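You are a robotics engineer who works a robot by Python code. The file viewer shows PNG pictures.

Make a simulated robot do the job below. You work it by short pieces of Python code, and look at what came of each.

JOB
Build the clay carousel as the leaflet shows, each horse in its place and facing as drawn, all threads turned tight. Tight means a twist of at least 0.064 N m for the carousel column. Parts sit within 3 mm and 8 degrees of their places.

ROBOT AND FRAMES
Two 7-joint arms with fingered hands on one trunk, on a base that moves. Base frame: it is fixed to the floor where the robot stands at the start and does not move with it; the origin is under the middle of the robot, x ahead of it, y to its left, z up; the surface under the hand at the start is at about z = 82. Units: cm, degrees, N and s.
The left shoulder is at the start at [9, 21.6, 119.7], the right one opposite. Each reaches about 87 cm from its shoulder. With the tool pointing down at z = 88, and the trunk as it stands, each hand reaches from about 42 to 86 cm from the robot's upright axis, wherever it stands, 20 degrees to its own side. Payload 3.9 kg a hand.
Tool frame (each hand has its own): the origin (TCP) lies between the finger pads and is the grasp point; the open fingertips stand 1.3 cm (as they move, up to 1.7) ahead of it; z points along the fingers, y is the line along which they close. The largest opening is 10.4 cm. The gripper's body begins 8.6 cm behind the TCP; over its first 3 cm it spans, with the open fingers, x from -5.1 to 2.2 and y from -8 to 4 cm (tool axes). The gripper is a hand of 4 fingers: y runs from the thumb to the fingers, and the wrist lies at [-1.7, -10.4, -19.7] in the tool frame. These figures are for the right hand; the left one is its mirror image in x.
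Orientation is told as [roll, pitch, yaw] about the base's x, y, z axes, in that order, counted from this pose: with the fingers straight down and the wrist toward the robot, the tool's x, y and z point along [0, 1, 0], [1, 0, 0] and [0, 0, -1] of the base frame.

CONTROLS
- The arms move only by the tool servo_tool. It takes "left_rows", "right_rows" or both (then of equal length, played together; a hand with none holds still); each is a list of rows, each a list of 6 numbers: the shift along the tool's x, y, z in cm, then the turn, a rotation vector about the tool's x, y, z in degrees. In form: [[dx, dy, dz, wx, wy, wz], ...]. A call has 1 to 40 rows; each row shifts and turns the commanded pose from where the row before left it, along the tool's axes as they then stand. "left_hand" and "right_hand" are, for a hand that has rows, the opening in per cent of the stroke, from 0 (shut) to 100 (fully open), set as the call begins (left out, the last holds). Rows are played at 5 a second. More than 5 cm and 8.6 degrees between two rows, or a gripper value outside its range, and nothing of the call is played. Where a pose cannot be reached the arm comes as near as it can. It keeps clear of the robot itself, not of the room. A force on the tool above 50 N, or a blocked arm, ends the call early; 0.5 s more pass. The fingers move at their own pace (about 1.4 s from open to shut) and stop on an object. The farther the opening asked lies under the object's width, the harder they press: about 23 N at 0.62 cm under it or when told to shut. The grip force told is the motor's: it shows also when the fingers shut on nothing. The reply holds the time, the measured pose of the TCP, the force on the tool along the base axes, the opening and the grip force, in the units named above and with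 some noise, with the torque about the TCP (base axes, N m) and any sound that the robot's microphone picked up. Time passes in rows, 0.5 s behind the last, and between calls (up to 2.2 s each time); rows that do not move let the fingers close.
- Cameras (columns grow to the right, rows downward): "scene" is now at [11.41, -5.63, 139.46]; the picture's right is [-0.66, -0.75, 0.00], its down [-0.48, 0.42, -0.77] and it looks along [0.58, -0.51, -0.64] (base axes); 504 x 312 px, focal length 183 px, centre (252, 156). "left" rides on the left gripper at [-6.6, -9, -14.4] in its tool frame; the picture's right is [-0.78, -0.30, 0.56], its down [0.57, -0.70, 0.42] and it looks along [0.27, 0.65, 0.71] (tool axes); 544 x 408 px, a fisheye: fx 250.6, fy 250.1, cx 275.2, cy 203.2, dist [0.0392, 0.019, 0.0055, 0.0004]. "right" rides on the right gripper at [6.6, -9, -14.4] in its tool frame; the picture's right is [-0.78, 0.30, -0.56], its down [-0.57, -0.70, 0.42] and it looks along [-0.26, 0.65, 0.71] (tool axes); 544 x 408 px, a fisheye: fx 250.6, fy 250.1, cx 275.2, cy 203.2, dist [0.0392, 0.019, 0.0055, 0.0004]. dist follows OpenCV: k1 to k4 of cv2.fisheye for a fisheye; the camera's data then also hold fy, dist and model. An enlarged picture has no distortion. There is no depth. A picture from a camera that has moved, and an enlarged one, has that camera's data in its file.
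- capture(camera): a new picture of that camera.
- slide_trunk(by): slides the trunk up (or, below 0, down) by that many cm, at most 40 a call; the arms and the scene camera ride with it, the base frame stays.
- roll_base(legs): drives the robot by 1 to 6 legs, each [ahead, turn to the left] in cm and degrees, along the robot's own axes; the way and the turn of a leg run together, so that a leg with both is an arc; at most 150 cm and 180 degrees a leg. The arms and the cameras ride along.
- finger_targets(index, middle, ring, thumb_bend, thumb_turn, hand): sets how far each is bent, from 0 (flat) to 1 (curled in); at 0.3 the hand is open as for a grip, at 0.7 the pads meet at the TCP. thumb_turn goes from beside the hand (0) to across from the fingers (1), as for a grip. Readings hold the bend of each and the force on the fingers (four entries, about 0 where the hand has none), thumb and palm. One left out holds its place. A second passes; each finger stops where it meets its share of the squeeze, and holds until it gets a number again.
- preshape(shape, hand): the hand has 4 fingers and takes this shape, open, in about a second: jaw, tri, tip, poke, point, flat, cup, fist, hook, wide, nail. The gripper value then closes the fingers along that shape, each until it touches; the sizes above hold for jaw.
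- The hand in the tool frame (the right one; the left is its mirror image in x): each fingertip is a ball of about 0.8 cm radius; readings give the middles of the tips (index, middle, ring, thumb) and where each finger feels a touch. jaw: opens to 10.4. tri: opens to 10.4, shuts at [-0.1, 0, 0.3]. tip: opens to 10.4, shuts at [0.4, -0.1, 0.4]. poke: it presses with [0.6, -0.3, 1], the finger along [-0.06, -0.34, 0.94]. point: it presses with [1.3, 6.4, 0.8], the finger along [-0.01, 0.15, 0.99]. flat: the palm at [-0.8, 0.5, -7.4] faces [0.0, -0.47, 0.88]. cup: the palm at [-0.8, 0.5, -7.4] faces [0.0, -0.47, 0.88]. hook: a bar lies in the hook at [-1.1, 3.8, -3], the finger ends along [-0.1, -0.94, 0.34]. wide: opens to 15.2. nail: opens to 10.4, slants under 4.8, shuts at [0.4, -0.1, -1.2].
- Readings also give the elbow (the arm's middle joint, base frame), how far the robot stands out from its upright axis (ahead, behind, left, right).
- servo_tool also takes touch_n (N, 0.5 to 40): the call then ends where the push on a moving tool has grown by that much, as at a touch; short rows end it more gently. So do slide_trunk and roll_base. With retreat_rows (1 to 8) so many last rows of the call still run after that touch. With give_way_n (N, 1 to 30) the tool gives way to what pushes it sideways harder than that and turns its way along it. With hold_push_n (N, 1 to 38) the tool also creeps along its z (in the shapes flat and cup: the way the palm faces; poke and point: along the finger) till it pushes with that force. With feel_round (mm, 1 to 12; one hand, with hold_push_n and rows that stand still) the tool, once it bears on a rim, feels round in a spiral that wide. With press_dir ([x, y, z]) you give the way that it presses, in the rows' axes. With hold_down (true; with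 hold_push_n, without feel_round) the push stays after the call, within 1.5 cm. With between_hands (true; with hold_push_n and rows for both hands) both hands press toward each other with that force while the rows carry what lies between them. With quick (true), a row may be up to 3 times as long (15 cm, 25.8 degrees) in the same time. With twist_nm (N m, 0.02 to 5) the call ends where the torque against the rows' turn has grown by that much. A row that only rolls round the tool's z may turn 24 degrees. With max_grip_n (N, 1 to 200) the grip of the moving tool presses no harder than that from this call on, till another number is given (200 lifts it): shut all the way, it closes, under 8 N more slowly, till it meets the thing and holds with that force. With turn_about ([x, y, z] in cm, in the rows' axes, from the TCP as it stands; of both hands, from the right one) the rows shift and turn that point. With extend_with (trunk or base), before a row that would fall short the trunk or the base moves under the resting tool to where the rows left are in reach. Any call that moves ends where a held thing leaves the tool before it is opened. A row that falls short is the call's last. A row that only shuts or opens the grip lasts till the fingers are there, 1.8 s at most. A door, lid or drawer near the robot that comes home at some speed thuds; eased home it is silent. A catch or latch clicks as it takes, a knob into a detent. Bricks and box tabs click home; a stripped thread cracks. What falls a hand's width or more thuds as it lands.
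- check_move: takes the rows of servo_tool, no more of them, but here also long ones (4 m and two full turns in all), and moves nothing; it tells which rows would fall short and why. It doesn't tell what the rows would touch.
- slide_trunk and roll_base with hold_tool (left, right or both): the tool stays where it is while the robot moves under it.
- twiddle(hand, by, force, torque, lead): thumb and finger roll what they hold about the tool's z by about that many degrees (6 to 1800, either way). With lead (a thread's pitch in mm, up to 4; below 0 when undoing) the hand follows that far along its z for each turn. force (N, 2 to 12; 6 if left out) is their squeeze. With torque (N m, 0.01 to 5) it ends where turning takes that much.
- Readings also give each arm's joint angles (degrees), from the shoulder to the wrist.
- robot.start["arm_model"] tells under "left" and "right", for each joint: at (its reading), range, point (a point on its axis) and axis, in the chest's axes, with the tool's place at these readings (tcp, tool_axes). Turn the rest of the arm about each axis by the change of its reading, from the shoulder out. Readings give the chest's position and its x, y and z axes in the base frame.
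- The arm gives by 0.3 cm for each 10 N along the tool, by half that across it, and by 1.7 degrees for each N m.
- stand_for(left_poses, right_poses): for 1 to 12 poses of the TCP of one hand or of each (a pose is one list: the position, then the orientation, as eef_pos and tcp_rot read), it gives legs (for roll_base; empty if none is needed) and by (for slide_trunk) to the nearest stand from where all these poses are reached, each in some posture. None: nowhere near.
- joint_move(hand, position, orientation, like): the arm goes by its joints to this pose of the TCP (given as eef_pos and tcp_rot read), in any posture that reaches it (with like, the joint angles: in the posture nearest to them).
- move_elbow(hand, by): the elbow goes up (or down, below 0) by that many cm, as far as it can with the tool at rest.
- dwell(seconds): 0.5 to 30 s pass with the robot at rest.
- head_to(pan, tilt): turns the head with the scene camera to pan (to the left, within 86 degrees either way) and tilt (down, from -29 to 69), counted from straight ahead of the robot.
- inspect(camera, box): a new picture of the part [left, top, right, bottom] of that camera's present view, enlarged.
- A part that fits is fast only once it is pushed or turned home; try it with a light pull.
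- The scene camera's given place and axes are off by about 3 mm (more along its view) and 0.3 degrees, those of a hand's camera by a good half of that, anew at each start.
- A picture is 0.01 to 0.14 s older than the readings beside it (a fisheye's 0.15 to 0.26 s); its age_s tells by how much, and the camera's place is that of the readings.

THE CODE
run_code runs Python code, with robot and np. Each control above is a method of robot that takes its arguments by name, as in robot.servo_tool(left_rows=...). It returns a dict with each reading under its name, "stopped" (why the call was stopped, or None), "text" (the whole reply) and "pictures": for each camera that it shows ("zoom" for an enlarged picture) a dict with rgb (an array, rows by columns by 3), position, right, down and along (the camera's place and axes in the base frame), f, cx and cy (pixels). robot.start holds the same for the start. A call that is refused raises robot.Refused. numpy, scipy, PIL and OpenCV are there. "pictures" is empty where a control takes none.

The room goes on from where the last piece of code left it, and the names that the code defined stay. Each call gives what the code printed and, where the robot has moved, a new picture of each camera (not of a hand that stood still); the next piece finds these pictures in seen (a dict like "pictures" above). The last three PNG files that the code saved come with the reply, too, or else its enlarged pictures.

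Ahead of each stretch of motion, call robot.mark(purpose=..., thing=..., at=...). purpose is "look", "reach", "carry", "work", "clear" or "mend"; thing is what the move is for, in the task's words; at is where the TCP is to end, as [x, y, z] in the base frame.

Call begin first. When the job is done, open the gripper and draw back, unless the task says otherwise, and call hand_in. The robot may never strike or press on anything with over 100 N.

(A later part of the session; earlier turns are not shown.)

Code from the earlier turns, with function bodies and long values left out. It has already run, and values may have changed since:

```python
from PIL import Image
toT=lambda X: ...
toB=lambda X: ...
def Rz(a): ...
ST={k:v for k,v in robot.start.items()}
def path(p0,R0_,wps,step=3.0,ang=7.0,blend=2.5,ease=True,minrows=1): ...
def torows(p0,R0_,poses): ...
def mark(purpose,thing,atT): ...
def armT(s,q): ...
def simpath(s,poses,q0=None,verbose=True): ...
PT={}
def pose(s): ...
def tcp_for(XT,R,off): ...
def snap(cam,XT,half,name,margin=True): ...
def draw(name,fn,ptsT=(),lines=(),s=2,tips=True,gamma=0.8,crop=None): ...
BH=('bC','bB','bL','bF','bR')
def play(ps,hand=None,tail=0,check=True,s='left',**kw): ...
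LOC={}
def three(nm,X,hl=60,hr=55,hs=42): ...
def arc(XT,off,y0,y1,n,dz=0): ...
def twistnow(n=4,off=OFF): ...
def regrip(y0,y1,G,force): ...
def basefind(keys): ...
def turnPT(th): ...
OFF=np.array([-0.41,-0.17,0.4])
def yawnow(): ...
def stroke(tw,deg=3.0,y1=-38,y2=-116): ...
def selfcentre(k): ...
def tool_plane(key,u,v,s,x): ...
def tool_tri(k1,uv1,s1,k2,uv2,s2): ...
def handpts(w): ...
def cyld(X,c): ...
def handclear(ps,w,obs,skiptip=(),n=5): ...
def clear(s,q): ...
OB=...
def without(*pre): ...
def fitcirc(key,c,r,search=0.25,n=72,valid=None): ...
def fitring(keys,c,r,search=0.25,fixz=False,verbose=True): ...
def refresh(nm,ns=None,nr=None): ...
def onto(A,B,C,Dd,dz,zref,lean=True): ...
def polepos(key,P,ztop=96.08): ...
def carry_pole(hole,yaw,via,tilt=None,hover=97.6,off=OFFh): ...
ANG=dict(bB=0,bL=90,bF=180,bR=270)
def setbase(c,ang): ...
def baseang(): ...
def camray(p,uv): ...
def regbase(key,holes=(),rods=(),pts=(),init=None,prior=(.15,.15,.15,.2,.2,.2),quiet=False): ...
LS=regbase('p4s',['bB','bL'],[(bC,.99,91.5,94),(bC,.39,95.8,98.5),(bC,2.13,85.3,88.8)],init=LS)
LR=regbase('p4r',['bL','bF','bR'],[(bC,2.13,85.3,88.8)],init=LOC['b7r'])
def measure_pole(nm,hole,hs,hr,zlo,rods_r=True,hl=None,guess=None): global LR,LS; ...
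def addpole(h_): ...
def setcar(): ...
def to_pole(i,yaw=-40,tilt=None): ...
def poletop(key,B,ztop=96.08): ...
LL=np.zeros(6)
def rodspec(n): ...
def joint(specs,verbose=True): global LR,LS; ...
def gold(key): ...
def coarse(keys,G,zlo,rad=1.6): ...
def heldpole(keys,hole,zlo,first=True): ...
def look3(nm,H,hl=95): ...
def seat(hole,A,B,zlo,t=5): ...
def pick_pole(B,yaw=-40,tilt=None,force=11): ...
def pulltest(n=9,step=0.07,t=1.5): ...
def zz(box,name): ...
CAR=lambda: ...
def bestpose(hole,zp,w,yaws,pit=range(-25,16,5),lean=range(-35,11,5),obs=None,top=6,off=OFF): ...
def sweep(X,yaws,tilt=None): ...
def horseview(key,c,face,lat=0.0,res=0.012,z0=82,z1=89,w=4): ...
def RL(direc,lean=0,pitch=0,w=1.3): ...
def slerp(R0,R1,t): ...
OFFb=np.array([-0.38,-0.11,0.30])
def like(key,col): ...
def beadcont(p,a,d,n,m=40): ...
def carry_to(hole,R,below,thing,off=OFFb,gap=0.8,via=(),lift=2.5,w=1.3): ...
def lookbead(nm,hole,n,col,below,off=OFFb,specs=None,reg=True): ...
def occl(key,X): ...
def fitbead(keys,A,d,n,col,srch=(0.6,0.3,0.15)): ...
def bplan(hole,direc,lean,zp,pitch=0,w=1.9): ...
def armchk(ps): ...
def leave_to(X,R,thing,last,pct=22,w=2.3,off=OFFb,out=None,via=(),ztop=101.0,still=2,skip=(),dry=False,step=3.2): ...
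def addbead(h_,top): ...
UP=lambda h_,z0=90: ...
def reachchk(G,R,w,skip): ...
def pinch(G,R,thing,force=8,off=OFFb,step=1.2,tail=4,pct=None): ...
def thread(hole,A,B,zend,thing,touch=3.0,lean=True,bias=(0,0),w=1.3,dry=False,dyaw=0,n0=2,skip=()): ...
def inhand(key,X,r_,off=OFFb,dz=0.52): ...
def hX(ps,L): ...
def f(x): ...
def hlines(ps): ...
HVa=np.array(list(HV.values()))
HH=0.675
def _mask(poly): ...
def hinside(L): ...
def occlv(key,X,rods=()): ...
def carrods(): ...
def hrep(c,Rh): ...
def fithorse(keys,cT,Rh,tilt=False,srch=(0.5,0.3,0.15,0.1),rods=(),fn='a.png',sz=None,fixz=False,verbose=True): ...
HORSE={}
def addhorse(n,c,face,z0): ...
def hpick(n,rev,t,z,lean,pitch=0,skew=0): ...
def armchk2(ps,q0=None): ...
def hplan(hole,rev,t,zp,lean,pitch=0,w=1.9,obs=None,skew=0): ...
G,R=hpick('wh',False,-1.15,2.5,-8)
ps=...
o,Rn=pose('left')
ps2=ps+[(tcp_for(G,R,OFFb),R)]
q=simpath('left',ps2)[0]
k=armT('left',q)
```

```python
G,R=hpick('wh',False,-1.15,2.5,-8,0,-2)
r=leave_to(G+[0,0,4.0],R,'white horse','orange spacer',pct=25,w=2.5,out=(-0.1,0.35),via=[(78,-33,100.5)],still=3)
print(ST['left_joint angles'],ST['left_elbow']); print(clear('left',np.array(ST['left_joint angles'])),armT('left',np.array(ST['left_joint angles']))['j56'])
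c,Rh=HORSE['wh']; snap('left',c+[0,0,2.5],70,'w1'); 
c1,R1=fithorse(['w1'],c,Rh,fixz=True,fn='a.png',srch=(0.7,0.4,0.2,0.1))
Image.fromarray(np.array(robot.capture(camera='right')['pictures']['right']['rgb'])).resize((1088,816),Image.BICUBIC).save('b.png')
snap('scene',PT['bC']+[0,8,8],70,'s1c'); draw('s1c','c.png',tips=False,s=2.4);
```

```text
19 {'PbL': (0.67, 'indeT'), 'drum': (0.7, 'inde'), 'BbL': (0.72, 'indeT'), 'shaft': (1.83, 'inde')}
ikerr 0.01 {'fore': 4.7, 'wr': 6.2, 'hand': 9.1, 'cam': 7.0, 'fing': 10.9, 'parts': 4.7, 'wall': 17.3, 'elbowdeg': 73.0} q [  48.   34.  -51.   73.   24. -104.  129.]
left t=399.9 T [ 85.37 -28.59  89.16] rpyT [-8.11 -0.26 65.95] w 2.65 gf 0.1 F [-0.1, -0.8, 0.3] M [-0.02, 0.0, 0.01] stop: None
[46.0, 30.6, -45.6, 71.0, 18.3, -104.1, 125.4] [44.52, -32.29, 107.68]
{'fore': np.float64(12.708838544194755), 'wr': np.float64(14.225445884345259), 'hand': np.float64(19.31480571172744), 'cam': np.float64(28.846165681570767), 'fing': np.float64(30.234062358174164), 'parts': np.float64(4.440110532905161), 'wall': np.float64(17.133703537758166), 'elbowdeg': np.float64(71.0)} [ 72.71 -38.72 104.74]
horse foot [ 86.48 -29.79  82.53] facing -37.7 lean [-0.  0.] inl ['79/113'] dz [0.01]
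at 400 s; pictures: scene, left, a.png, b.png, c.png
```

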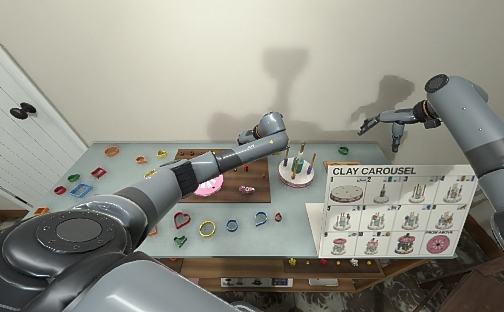

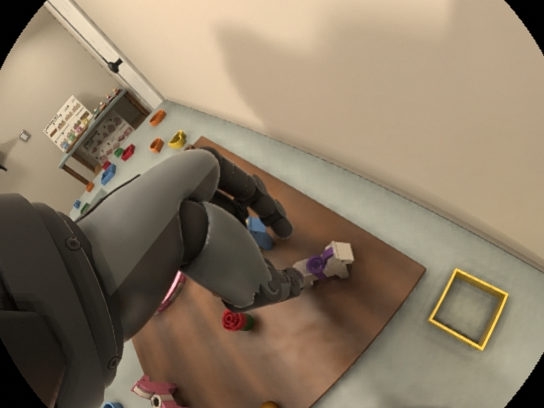

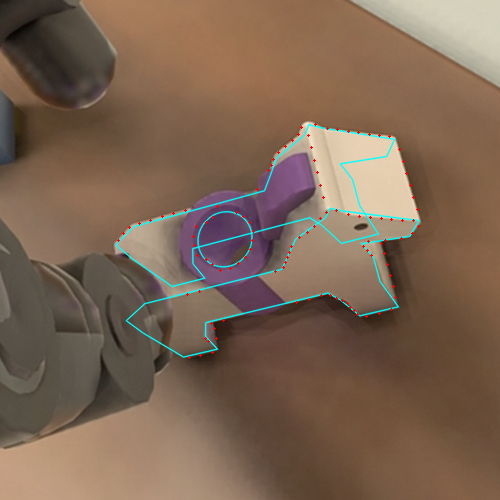

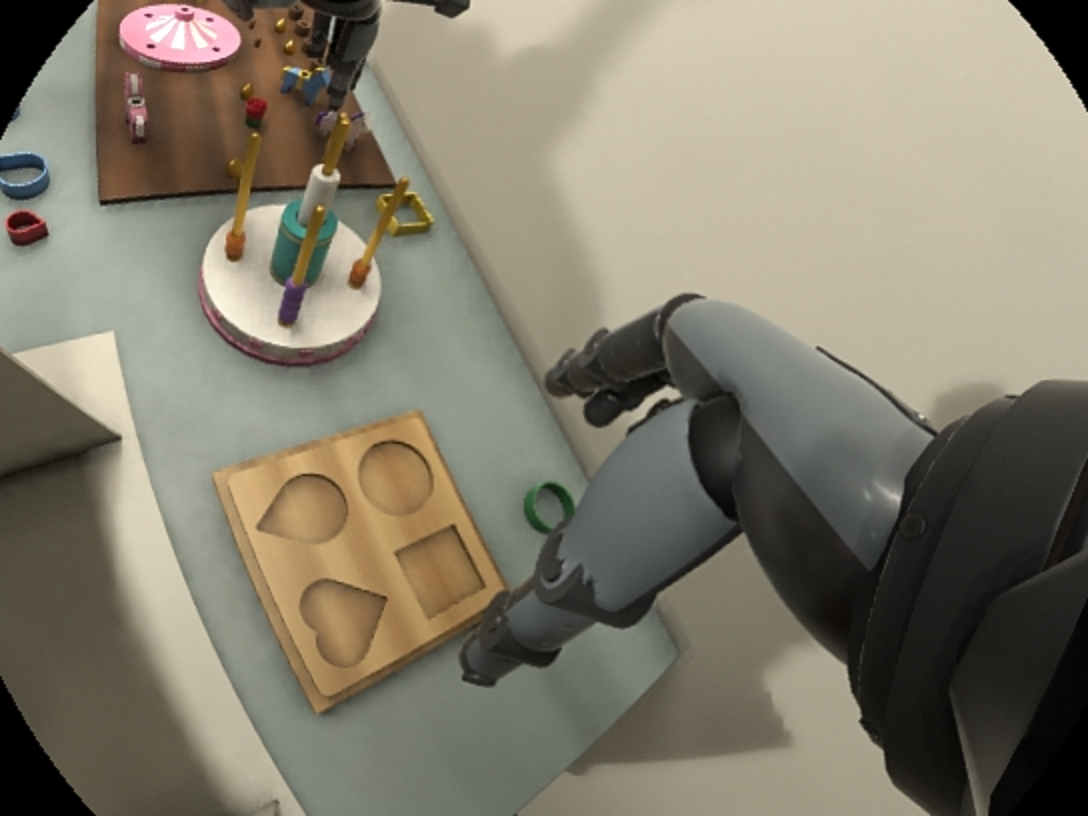

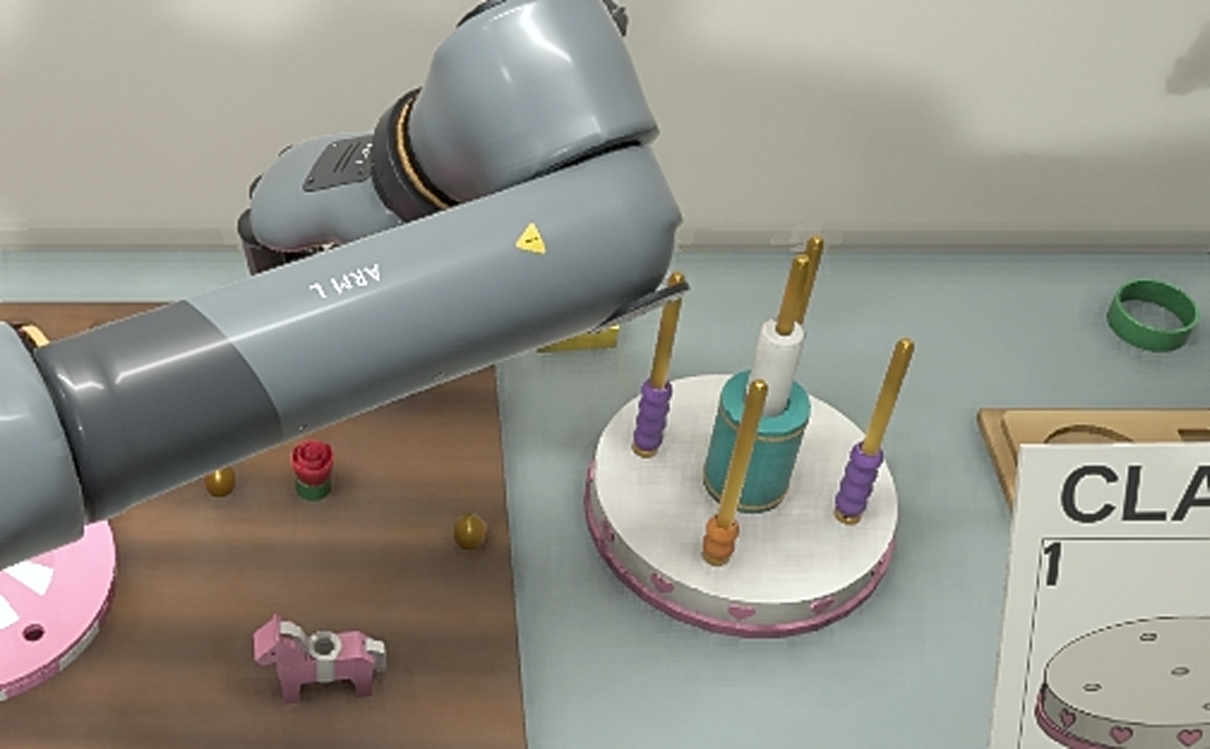

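```python
HORSE['wh']=(c1,R1); G,_=hpick('wh',False,-1.15,2.5,-8,0,-2)
r=pinch(G,R,'white horse',force=10)
snap('left',c1+[0,0,2.5],75,'w2'); c2,R2=fithorse(['w2'],c1,R1,tilt=True,fn='a.png')
snap('right',c1+[0,0,2.5],25,'w2r'); draw('w2r','b.png',tips=False,s=1.5); draw('w2','c.png',s=1.5);
```

```text
left t=401.5 T [ 85.35 -28.99  85.21] rpyT [-8.36  0.28 65.89] w 2.65 gf 0.1 F [0.2, -0.5, 1.1] M [-0.04, -0.02, 0.01] stop: None
pinch err [ 0.12 -0.17 -0.06]
left t=403.0 T [ 85.17 -28.8   85.46] rpyT [-8.33  0.22 66.02] w 1.16 gf 10.1 F [0.6, 0.3, 0.4] M [0.02, 0.0, -0.02] stop: None
[[-0.79, 1.09, 0.37], [1.11, -0.29, -5.07], [3.03, -0.7, -5.93], [0.25, -1.4, 0.24]] [7.8, 0.0, 0.1, 0.0, 7.8, 0.1] [[-0.61, 0.55, 0.35], None, None, [0.06, -0.69, 0.26]]
horse foot [ 86.34 -29.97  83.13] facing -44.0 lean [-1.3 -1.5] inl ['81/115'] dz [0.]
at 403 s; pictures: scene, left, a.png, b.png, c.png
```

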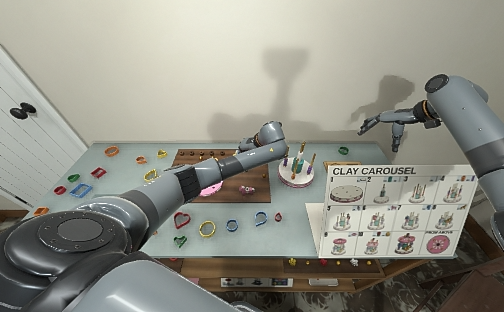

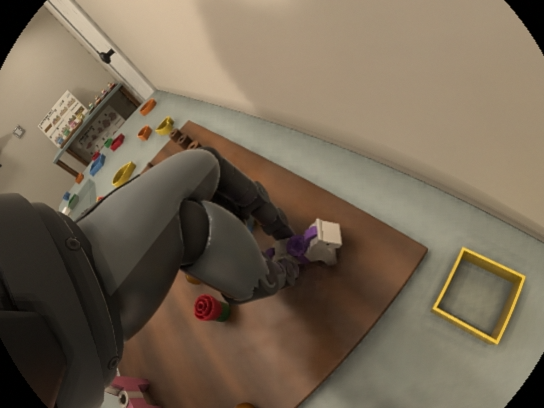

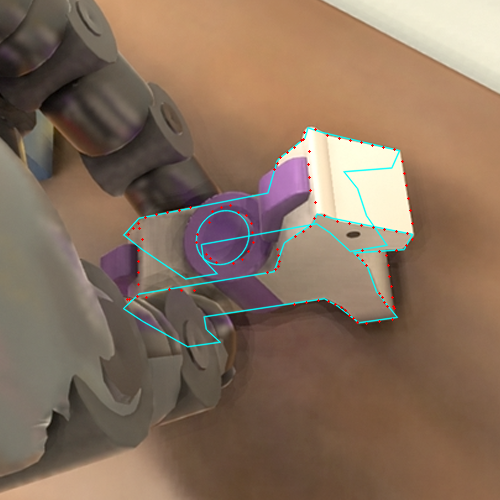

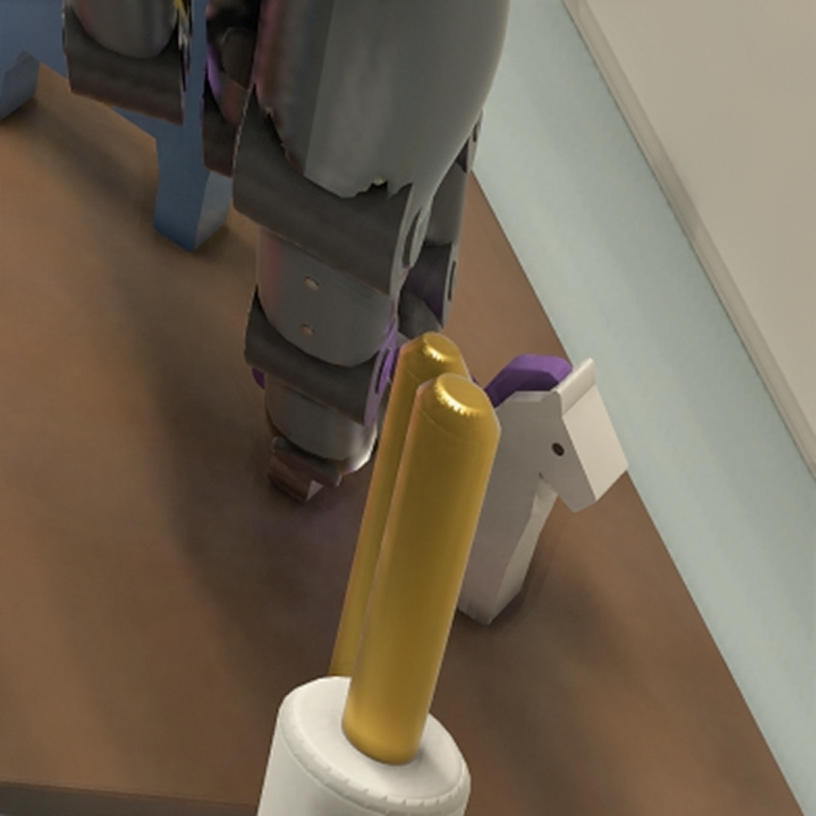

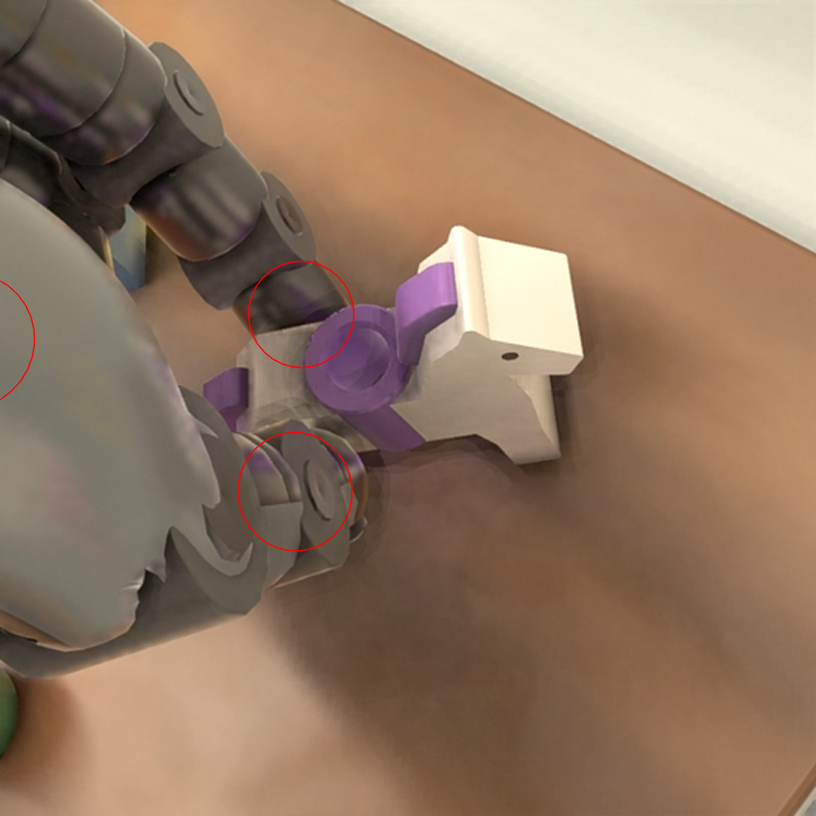

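```python
def inh(c,Rh):
    o,Rn=pose('left'); return Rn.T@(toB(c)-o),Rn.T@Rh
def handfor(rel,cT,Rh):
    if np.isscalar(Rh): Rh=Rz(Rh-25.0)
    R=Rh@rel[1].T; return toB(cT)-R@rel[0],R
HPTS=np.array([[t,y,z] for t,z in HVa for y in(-HH,HH)]+[[-2.85,0,1.2],[-2.8,0,2.6]])
def carry_horse(n,rel,hole,via,thing,zf=97.0,turn=None,t0=0.0,dry=False,ang=7.5,zlift=7):
    o,Rn=pose('left'); H=PT[hole]; fa=baseang()+ANG[hole]+90; c0=toT(o+Rn@rel[0]); R0=Rn@rel[1]; f0=hrep(0,R0)[0]
    d=(fa-f0+180)%360-180 if turn is None else (fa-f0)%360-(360 if turn<0 else 0)
    pts=[c0+[0,0,zlift]]+[np.array(v,float) for v in via]+[np.r_[H[:2],zf+1.6],np.r_[H[:2],zf]]
    L=np.r_[0,np.cumsum([np.linalg.norm(a-b) for a,b in zip(pts,pts[1:])])]; wps=[]
    for i,(X,l) in enumerate(zip(pts,L)):
        t=min(1,l/L[-2]); t=t0+(1-t0)*t if i else t0; wps.append(handfor(rel,X,f0+d*t))
    ps=[(o+[0,0,z],Rn) for z in (0.4,1.1,2.0)]+path(o+[0,0,2.0],Rn,wps,step=2.8,blend=3.0,ang=ang)
    obs=without(n); W=np.vstack([toT(p+(rel[0]+HPTS@rel[1].T)@Rr.T) for p,Rr in ps[2:]])
    print(len(ps),'turn %.0f'%d,'load',sorted([(round(float(cyld(W,c).min()),1),k) for k,c in obs.items()])[:4],'hand',handclear(ps[3:],1.2,obs,n=3)); simpath('left',ps)
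    if dry: return ps
    for k in [k for k in OB if k.startswith(n)]: OB.pop(k)
    mark('carry',thing,toT(ps[-1][0]))
    r=play(ps,tail=2); print(ST['left_finger forces']); return r
def lookhorse(nm,rel,hole,specs,use=('','s','r'),srch=(0.6,0.3,0.15,0.1)):
    H=PT[hole]; look3(nm,H); joint({nm+k:([],v) for k,v in specs.items()})
    o,Rn=pose('left'); c=toT(o+Rn@rel[0]); Rh=Rn@rel[1]; three(nm+'z',c+[0,0,2],80,40,18)
    for k in ('','s','r'): LOC[nm+'z'+k]=LOC[nm+k] if nm+k in LOC else {'':LL,'s':LS,'r':LR}[k]
    c,Rh=fithorse([nm+'z'+k for k in use],c,Rh,tilt=True,srch=srch,rods=carrods())
    A=c+toT(Rh@[0,0,1.55]); print('belly - pole top',(A-PT[hole]-[0,0,12.07]).round(2),'facing err %.1f'%((hrep(c,Rh)[0]-baseang()-ANG[hole]-90+180)%360-180))
    return c,Rh
c2,R2=fithorse(['w2'],np.r_[c2[:2],82.8],R2,tilt=True,fn=None,fixz=True); rel=inh(c2,R2); print(rel[0])
ps=carry_horse('wh',rel,'bB',[(85,-32,96.5),(82,-38,98.5)],'white horse',turn=-1,t0=0.05,dry=True)
```

```text
horse foot [ 86.36 -29.82  82.8 ] facing -44.1 lean [-0.5 -1.4] inl ['87/118'] dz [0.01]
[-1.1  -0.43  2.85]
28 turn -161 load [(1.2, 'PbB'), (2.3, 'board'), (4.0, 'bh5'), (4.2, 'pin')] hand {'pin': (2.18, 'inde'), 'PbB': (2.41, 'thumT'), 'bh5': (3.25, 'inde')}
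ikerr 0.01 {'fore': 12.3, 'wr': 13.8, 'hand': 19.1, 'cam': 20.9, 'fing': 22.9, 'parts': 2.3, 'wall': 8.6, 'elbowdeg': 59.1} q [ 65.  34. -40.  59.  91. -80. -40.]
at 403 s; pictures: none, as the robot has not moved
```

```python
r=carry_horse('wh',rel,'bB',[(85,-32,96.5),(82,-38,98.5)],'white horse',turn=-1,t0=0.05,zf=96.8); assert not r['stopped']
c,Rh=lookhorse('h1',rel,'bB',{'s':[UP('bF'),UP('bL',88),'pin'],'r':[UP('bF'),UP('bR',88),UP('bL',88),'pin'],'':[UP('bF'),UP('bL',88),'pin']})
```

```text
28 turn -161 load [(1.1, 'PbB'), (2.3, 'board'), (4.0, 'bh5'), (4.2, 'pin')] hand {'pin': (2.12, 'inde'), 'PbB': (2.23, 'thumT'), 'bh5': (3.25, 'inde')}
ikerr 0.01 {'fore': 12.3, 'wr': 13.8, 'hand': 19.1, 'cam': 20.9, 'fing': 22.9, 'parts': 2.3, 'wall': 8.6, 'elbowdeg': 59.0} q [ 65.  34. -40.  59.  91. -79. -40.]
left t=409.2 T [ 80.2  -44.5   99.18] rpyT [ -8.29   1.59 -94.66] w 1.09 gf 9.8 F [-0.6, 0.2, -0.2] M [0.04, -0.02, 0.02] stop: None
[9.0, 0.1, 0.1, 0.0, 8.9, 0.0]
  h1s [ 0.   -0.01  0.02  0.   -0.01  0.01] px [] rods 20 mad 0.008
  h1r [-0.53 -0.1  -0.17 -0.02  0.75  0.01] px [] rods 30 mad 0.005
  h1 [ 0.1  -0.   -0.05 -0.01  0.07  0.01] px [] rods 20 mad 0.006
base [ 76.75 -48.42] angle 65.32
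horse foot [ 78.63 -43.75  96.54] facing 157.7 lean [-0.8  0.4] inl ['81/113', '82/126', '95/126'] dz [-0.01  0.07 -0.02]
belly - pole top [-0.32 -0.04  1.69] facing err 2.4
at 409 s; pictures: scene, left, a.png
```

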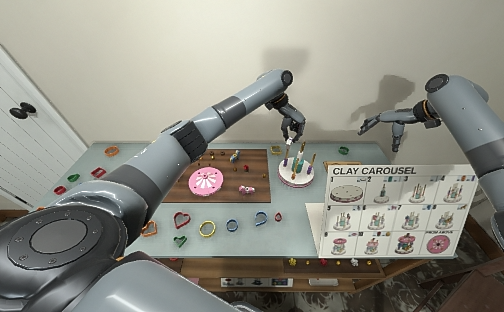

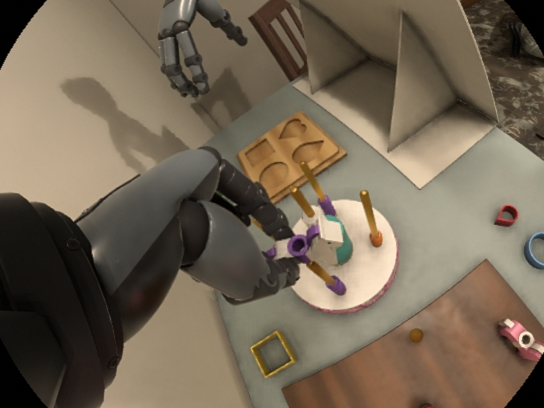

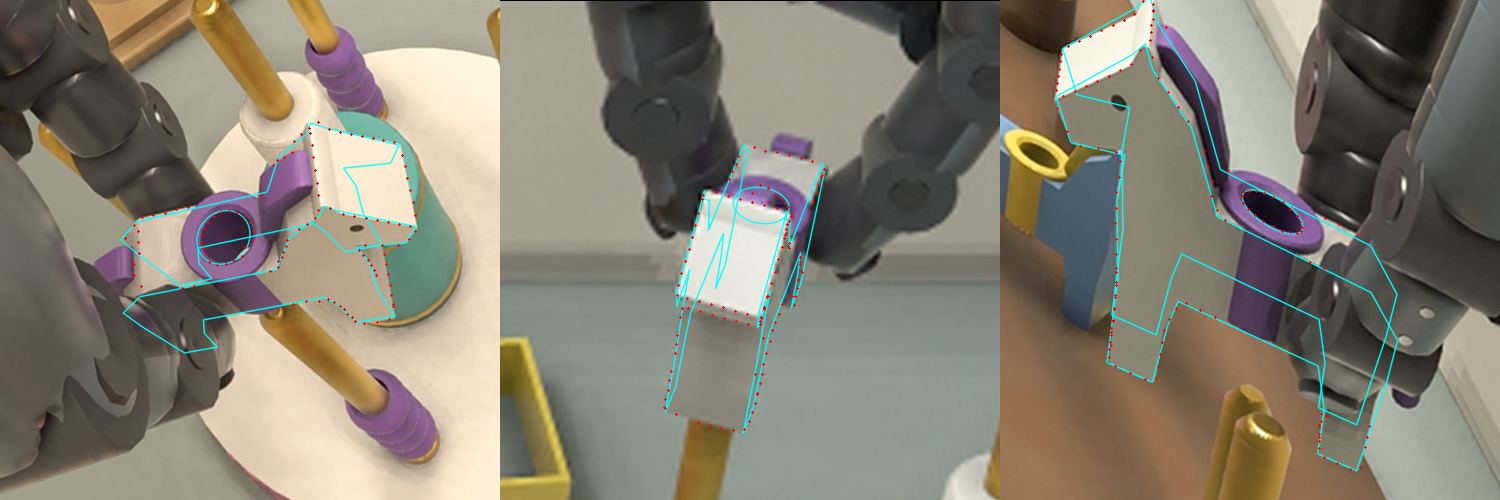

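```python
def threadhorse(hole,c,Rh,zend,thing,dry=False,extra_yaw=0,**kw):
    A=c+toT(Rh@[0,0,1.55]); B=A+toT(Rh@[0,0,2.]); e=(hrep(c,Rh)[0]-baseang()-ANG[hole]-90+180)%360-180
    return thread(hole,A,B,zend,thing,dyaw=-e+extra_yaw,n0=4,dry=dry,w=1.2,**kw)
rel=inh(c,Rh); H=PT['bB']
r=threadhorse('bB',c,Rh,88.95,'white horse')
o,Rn=pose('left'); c=toT(o+Rn@rel[0]); Rh=Rn@rel[1]
three('h2',c+[0,0,2],80,40,18); LOC['h2s']=LS; LOC['h2r']=LR; LOC['h2']=LOC['h1']
c,Rh=fithorse(['h2','h2s','h2r'],c,Rh,tilt=True,rods=carrods(),srch=(0.4,0.2,0.1)); print('target',baseang()+90,H)
```

```text
23 {'drum': (0.29, 'inde'), 'shaft': (1.07, 'inde'), 'PbB': (1.1, 'thum'), 'PbR': (1.35, 'mid')}
ikerr 0.01 {'fore': 17.7, 'wr': 22.7, 'hand': 22.8, 'cam': 21.7, 'fing': 23.1, 'parts': 10.4, 'wall': 7.8, 'elbowdeg': 41.9} q [ 64.  25. -41.  42.  89. -76. -54.]
left t=414.6 T [ 80.58 -44.43  90.33] rpyT [ -9.22   2.04 -97.11] w 1.06 gf 10.6 F [0.4, -0.1, 0.5] M [0.0, 0.0, 0.04] stop: stopped in row 23 (left hand): the force on the tool changed by as much as was asked; the commanded pose now lies on the row's line, as far along as the tool got
["stopped in row 23 (left hand): the force on the tool changed by as much as was asked; the commanded pose now lies on the row's line, as far along as the tool got"]
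foot now at z 89.23 [9.4, 0.0, 0.0, 0.0, 8.8, 0.0]
horse foot [ 78.81 -43.69  87.66] facing 154.5 lean [ 3.5 -0.2] inl ['55/93', '57/100', '43/84'] dz [-0.   -0.01  0.11]
target 155.32163226844753 [ 78.93 -43.7   84.33]
at 415 s; pictures: scene, left, a.png
```

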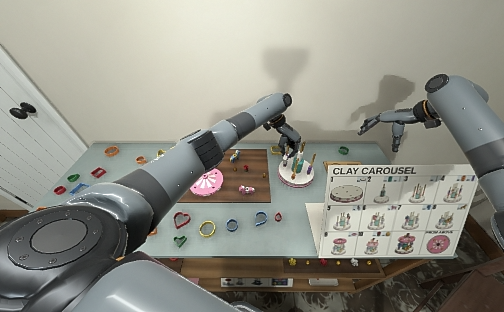

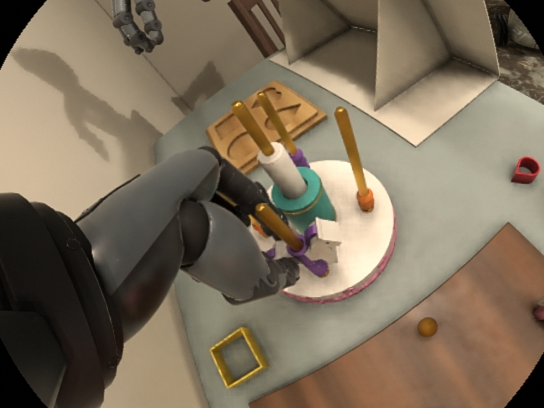

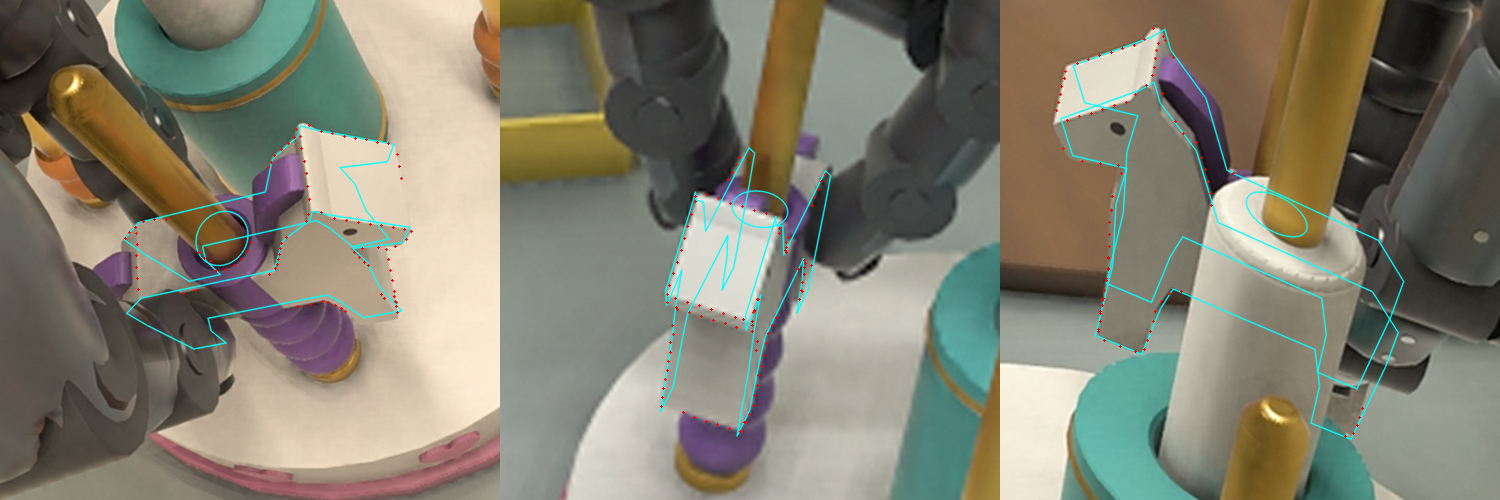

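```python
addhorse('wh',PT['bB'],baseang()+90,87.6)
C0=PT['bC']
for d0 in (-15,-25,-35,-45,-55):
  for l in (0,-6):
    R=RL(d0,l,0,w=2.0); ps=[(tcp_for([C0[0],C0[1],z],R,OFF),R) for z in (93.9,94.5,95.5,96.5,98,100)]
    arcs=[(tcp_for([C0[0],C0[1],94.3],RL(d0-a,l,0,2.0),OFF),RL(d0-a,l,0,2.0)) for a in range(0,91,6)]
    print(d0,l,handclear(ps,2.9,OB,skiptip=('shaft','pin'),n=3),armchk2(arcs)[:2])
```

```text
-15 0 {'pin': (0.32, 'mid'), 'PbL': (0.58, 'thum'), 'PbR': (0.68, 'inde')} ('e0.0', {'fore': -2.0, 'cam': 6.4, 'parts': 10.6, 'wall': 14.9, 'elbowdeg': 75.6})
-15 -6 {'PbB': (0.14, 'ring'), 'PbL': (0.41, 'thum'), 'pin': (0.71, 'mid')} ('e0.0', {'fore': -0.7, 'cam': 7.4, 'parts': 10.6, 'wall': 12.9, 'elbowdeg': 67.4})
-25 0 {'PbL': (0.25, 'thum'), 'pin': (0.32, 'mid'), 'PbR': (0.45, 'inde')} ('e0.0', {'fore': -0.6, 'cam': 6.4, 'parts': 10.6, 'wall': 13.0, 'elbowdeg': 67.9})
-25 -6 {'PbL': (0.21, 'thum'), 'PbB': (0.42, 'ring'), 'PbR': (0.49, 'inde')} ('e0.0', {'fore': 1.1, 'cam': 7.4, 'parts': 10.6, 'wall': 11.2, 'elbowdeg': 57.9})
-35 0 {'PbL': (0.2, 'thum'), 'pin': (0.32, 'mid'), 'PbR': (0.49, 'inde')} ('e0.0', {'fore': 1.1, 'cam': 6.4, 'parts': 10.6, 'wall': 11.3, 'elbowdeg': 58.6})
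-35 -6 {'PbL': (0.32, 'thum'), 'PbR': (0.39, 'inde'), 'PbB': (0.65, 'ring')} ('e0.0', {'fore': 2.9, 'cam': 7.4, 'parts': 10.6, 'wall': 9.6, 'elbowdeg': 45.2})
-45 0 {'pin': (0.32, 'mid'), 'PbL': (0.46, 'thum'), 'PbR': (0.79, 'inde')} ('e0.0', {'fore': 2.8, 'cam': 6.4, 'parts': 10.7, 'wall': 9.8, 'elbowdeg': 46.4})
-45 -6 {'PbR': (0.58, 'inde'), 'PbL': (0.68, 'thum'), 'pin': (0.71, 'mid')} ('e0.3', {'fore': 4.7, 'cam': 7.5, 'parts': 10.8, 'wall': 8.7, 'elbowdeg': 16.6})
-55 0 {'pin': (0.32, 'mid'), 'PbL': (0.91, 'thum'), 'shaft': (0.93, 'inde')} ('e0.1', {'fore': 4.6, 'cam': 6.8, 'parts': 10.9, 'wall': 8.7, 'elbowdeg': 20.6})
-55 -6 {'pin': (0.71, 'mid'), 'PbR': (0.78, 'mid'), 'shaft': (0.94, 'inde')} ('e2.0', {'fore': 6.2, 'cam': 8.2, 'parts': 11.2, 'wall': 8.6, 'elbowdeg': 24.7})
at 415 s; pictures: none, as the robot has not moved
```

```python
o,Rn=pose('left'); G=toT(o+Rn@OFFb)
mark('clear','white horse',G+[0,0,9])
ps=[(o,Rn)]*2+[(o+[0,0,z],Rn) for z in (0.4,1.3,2.8)]
r=play(ps,hand=18)
three('h3',c+[0,0,2],80,40,18); LOC['h3s']=LS; LOC['h3r']=LR; LOC['h3']=LOC['h1']
c,Rh=fithorse(['h3','h3s','h3r'],np.r_[PT['bB'][:2],87.6],baseang()+90,tilt=True,rods=carrods(),srch=(0.4,0.2,0.1))
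D0=-46; RS=lambda d:RL(d,-2,0,2.0)
o,Rn=pose('left'); G=toT(o+Rn@OFFb); Rm=slerp(Rn,RS(D0),0.15)
wps=[(tcp_for([G[0],G[1],100.3],Rn,OFFb),Rn),(tcp_for([C0[0]+0.3,C0[1]+0.6,101.3],RS(D0),OFFb),RS(D0)),(tcp_for([C0[0],C0[1],99],RS(D0),OFFb),RS(D0)),(tcp_for([C0[0],C0[1],96.3],RS(D0),OFFb),RS(D0))]
ps=path(o,Rn,wps,step=2.6,blend=2); print(len(ps),handclear(ps,2.9,OB,n=5)); simpath('left',ps)
```

```text
left t=417.0 T [ 80.57 -44.39  93.09] rpyT [ -9.21   2.   -97.04] w 1.9 gf 0.1 F [0.1, 0.2, 0.4] M [0.01, 0.0, 0.0] stop: None
horse foot [ 78.88 -43.72  87.67] facing 155.9 lean [ 2.  -0.1] inl ['49/84', '63/114', '49/81'] dz [ 0.   -0.04  0.12]
16 {'pin': (0.54, 'mid'), 'shaft': (1.0, 'inde'), 'PbB': (1.28, 'thumT'), 'PbR': (1.32, 'inde'), 'PbL': (1.35, 'thum')}
ikerr 0.01 {'fore': 3.9, 'wr': 5.4, 'hand': 11.6, 'cam': 6.7, 'fing': 15.0, 'parts': 12.4, 'wall': 7.8, 'elbowdeg': 48.9} q [ 49.  37. -50.  95.  34. -70.  50.]
at 417 s; pictures: scene, left, a.png
```

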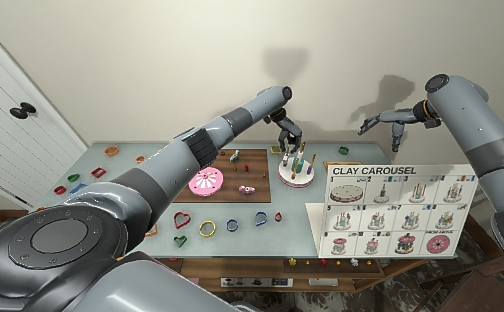

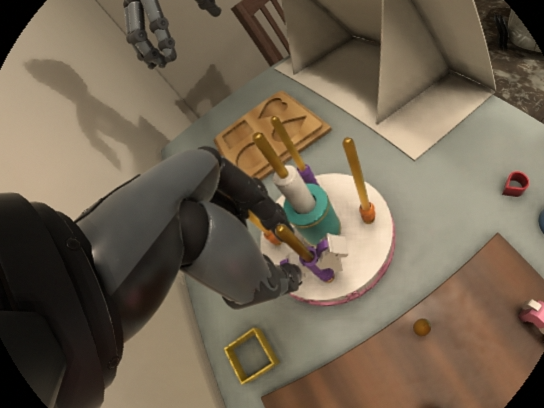

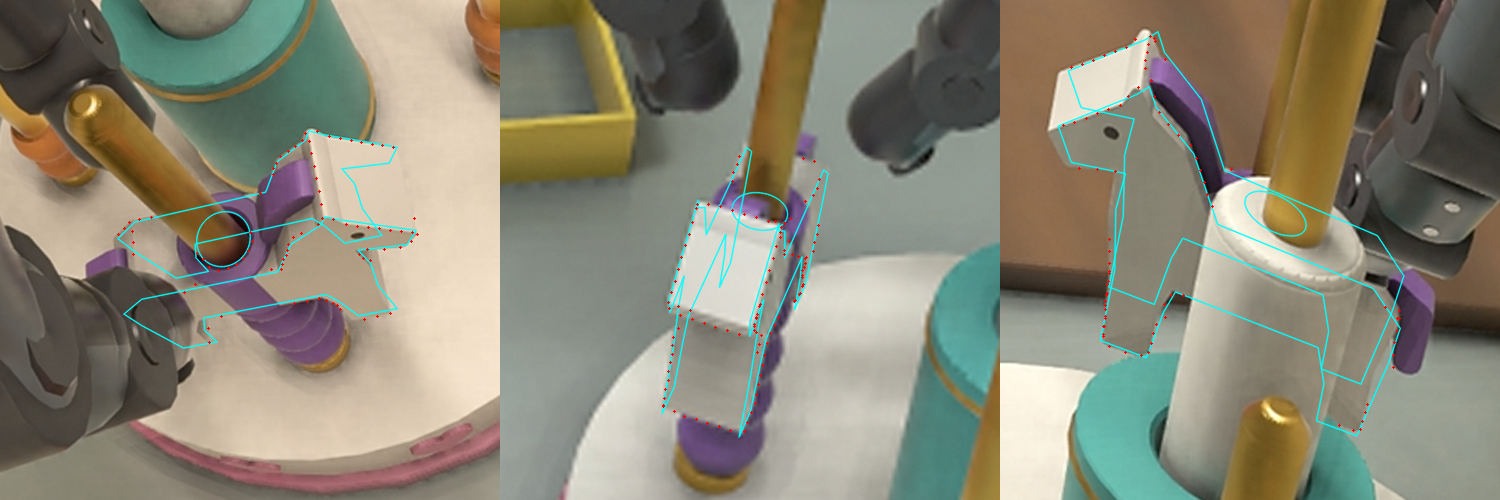

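```python
mark('reach','carousel column',toT(ps[-1][0]))
r=play(ps,hand=29,tail=2)
look3('v1',PT['bC']); joint({'v1s':([],[UP('bF'),UP('bL',88)]),'v1r':([],[UP('bF'),UP('bR',88),UP('bL',88),'shaft']),'v1':([],[UP('bF'),UP('bL',88),'shaft'])})
o,Rn=pose('left'); print('pinch',toT(o+Rn@OFFb),LOC['v1'])
ln=[[PT[n],PT[n]+[0,0,12.07]] for n in BH]
draw('v1','a.png',[],ln,s=1.6); draw('v1r','b.png',[],ln,s=1.6); draw('v1s','c.png',[],ln,s=2.2);
```

```text
left t=420.8 T [ 77.07 -48.25  96.41] rpyT [ -2.43  -1.29 -33.35] w 3.12 gf 0.0 F [0.0, 0.3, -0.1] M [-0.03, 0.0, 0.02] stop: None
  v1s [-0.   -0.    0.02 -0.   -0.01  0.01] px [] rods 17 mad 0.008
  v1r [-0.48 -0.09 -0.14 -0.04  0.74  0.08] px [] rods 30 mad 0.004
  v1 [-0.01  0.04 -0.01 -0.06 -0.06 -0.11] px [] rods 20 mad 0.003
base [ 76.83 -48.44] angle 65.22
pinch [ 76.77 -48.52  96.12] [-0.01  0.04 -0.01 -0.06 -0.06 -0.11]
at 421 s; pictures: scene, left, a.png, b.png, c.png
```

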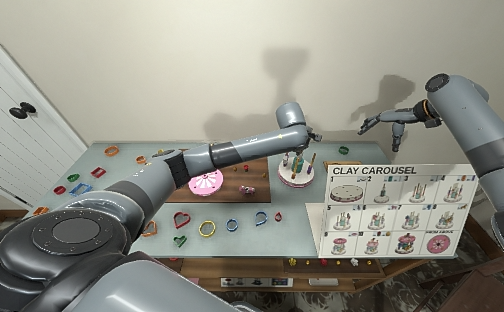

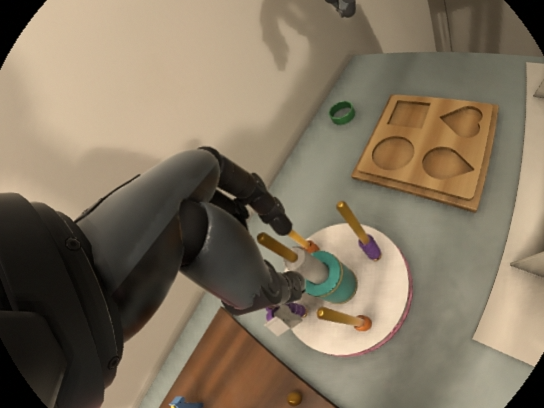

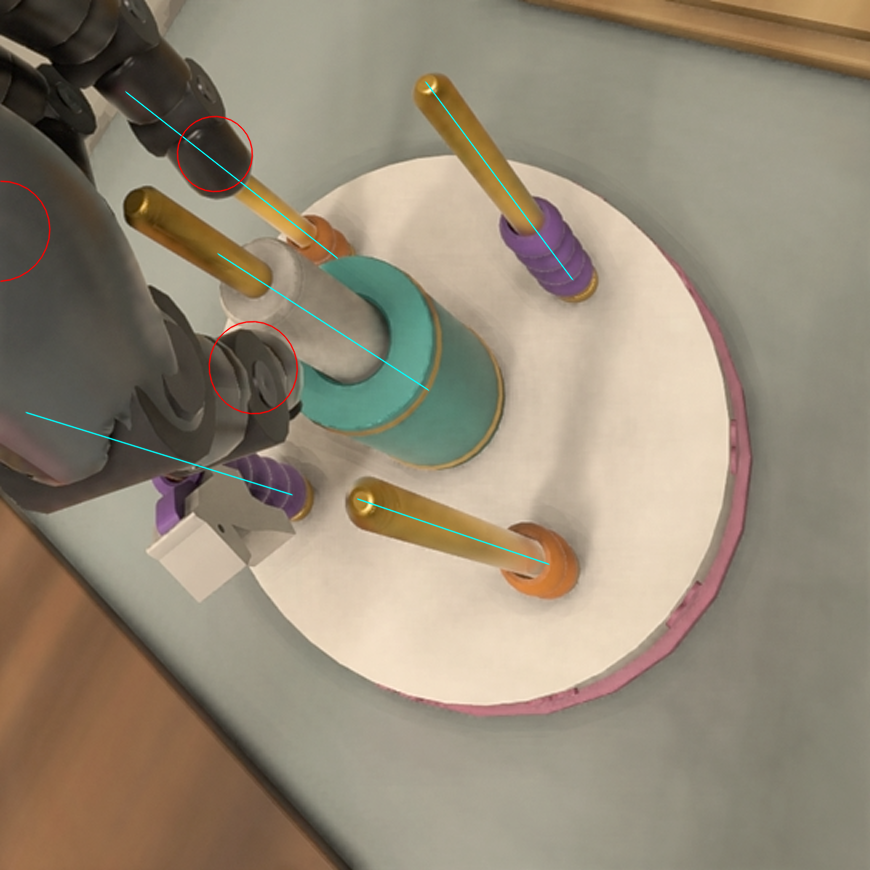

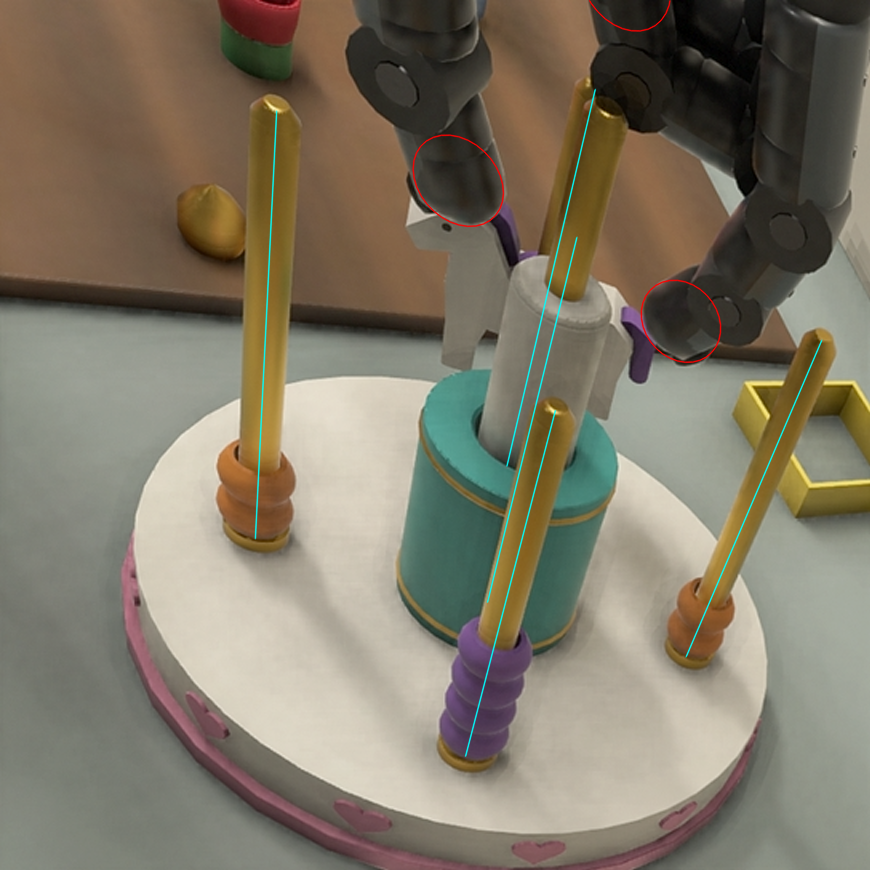

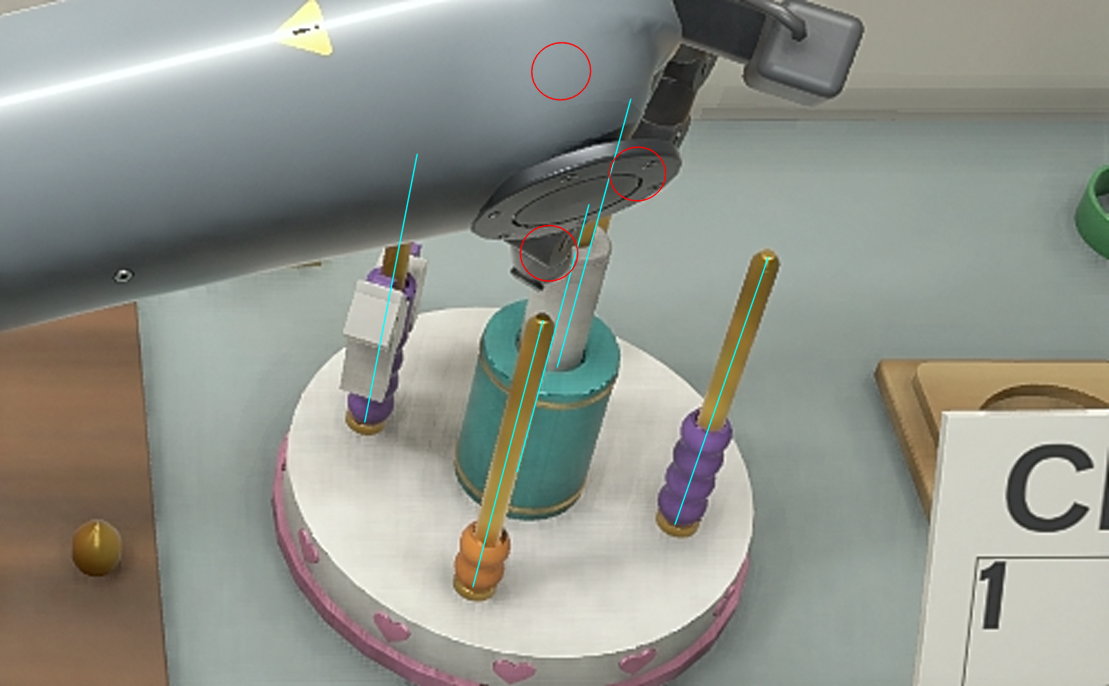

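```python
C0=PT['bC'].copy(); OFFs=np.array([-0.38,-0.12,0.3])
r=pinch(np.r_[C0[:2],93.9],RS(D0),'carousel column',force=16,off=OFFs); t=ST['left_touch']; assert t[0] and t[3] and ST['left_grip_width']>1.3
def stroke(ang,lift=0.4,n=16):
    o,Rn=pose('left'); ax=toB(PT['bC']); tt=(1-np.cos(np.pi*np.arange(1,n+1)/n))/2*0.6+0.4*np.arange(1,n+1)/n
    ps=[(o+[0,0,lift*0.5],Rn),(o+[0,0,lift],Rn)]+[(ax+Rz(ang*t)@(o-ax)+[0,0,lift],Rz(ang*t)@Rn) for t in tt]
    simpath('left',ps); mark('work','carousel',toT(ps[-1][0]))
    r=play(ps,tail=1); print(ST['left_finger forces']); return r
r=stroke(-90)
setbase(C0,baseang()-90); addbead('bB',89.2); addbead('bF',89.2); addbead('bR',87); addbead('bL',87); addhorse('wh',PT['bB'],baseang()+90,87.6)
look3('v2',PT['bC']); LOC['v2s']=LS; LOC['v2r']=LR
ln=[[PT[n],PT[n]+[0,0,12.07]] for n in BH]
draw('v2r','b.png',[],ln,s=1.6); draw('v2s','c.png',[],ln,s=2.2);
```

```text
left t=421.9 T [ 77.34 -48.09  94.39] rpyT [ -2.44  -1.37 -33.37] w 3.12 gf 0.1 F [-0.7, 0.0, -0.3] M [0.0, -0.01, 0.0] stop: None
pinch err [0.19 0.08 0.21]
left t=423.5 T [ 77.05 -48.29  94.32] rpyT [ -2.44  -1.31 -33.23] w 1.65 gf 16.0 F [-2.3, -0.6, -0.6] M [0.0, 0.0, 0.05] stop: None
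[[-0.8, 1.39, 0.39], [1.14, -0.37, -5.24], [3.03, -0.71, -6.02], [0.08, -1.51, 0.18]] [12.9, 0.0, 0.0, 0.0, 13.4, 0.0] [[-0.58, 0.97, 0.48], None, None, [0.0, -0.95, 0.21]]
ikerr 0.00 {'fore': 3.4, 'wr': 4.9, 'hand': 11.0, 'cam': 6.7, 'fing': 16.8, 'parts': 10.6, 'wall': 9.2, 'elbowdeg': 38.3} q [ 72.  21. -46.  38.  99. -84. -75.]
left t=427.5 T [ 76.91 -48.61  94.52] rpyT [  -2.33   -1.36 -123.13] w 1.56 gf 15.7 F [0.6, 0.7, -3.2] M [-0.02, 0.0, 0.06] stop: None
[12.6, 0.0, 0.1, 0.0, 13.2, 0.1]
at 428 s; pictures: scene, left, b.png, c.png
```

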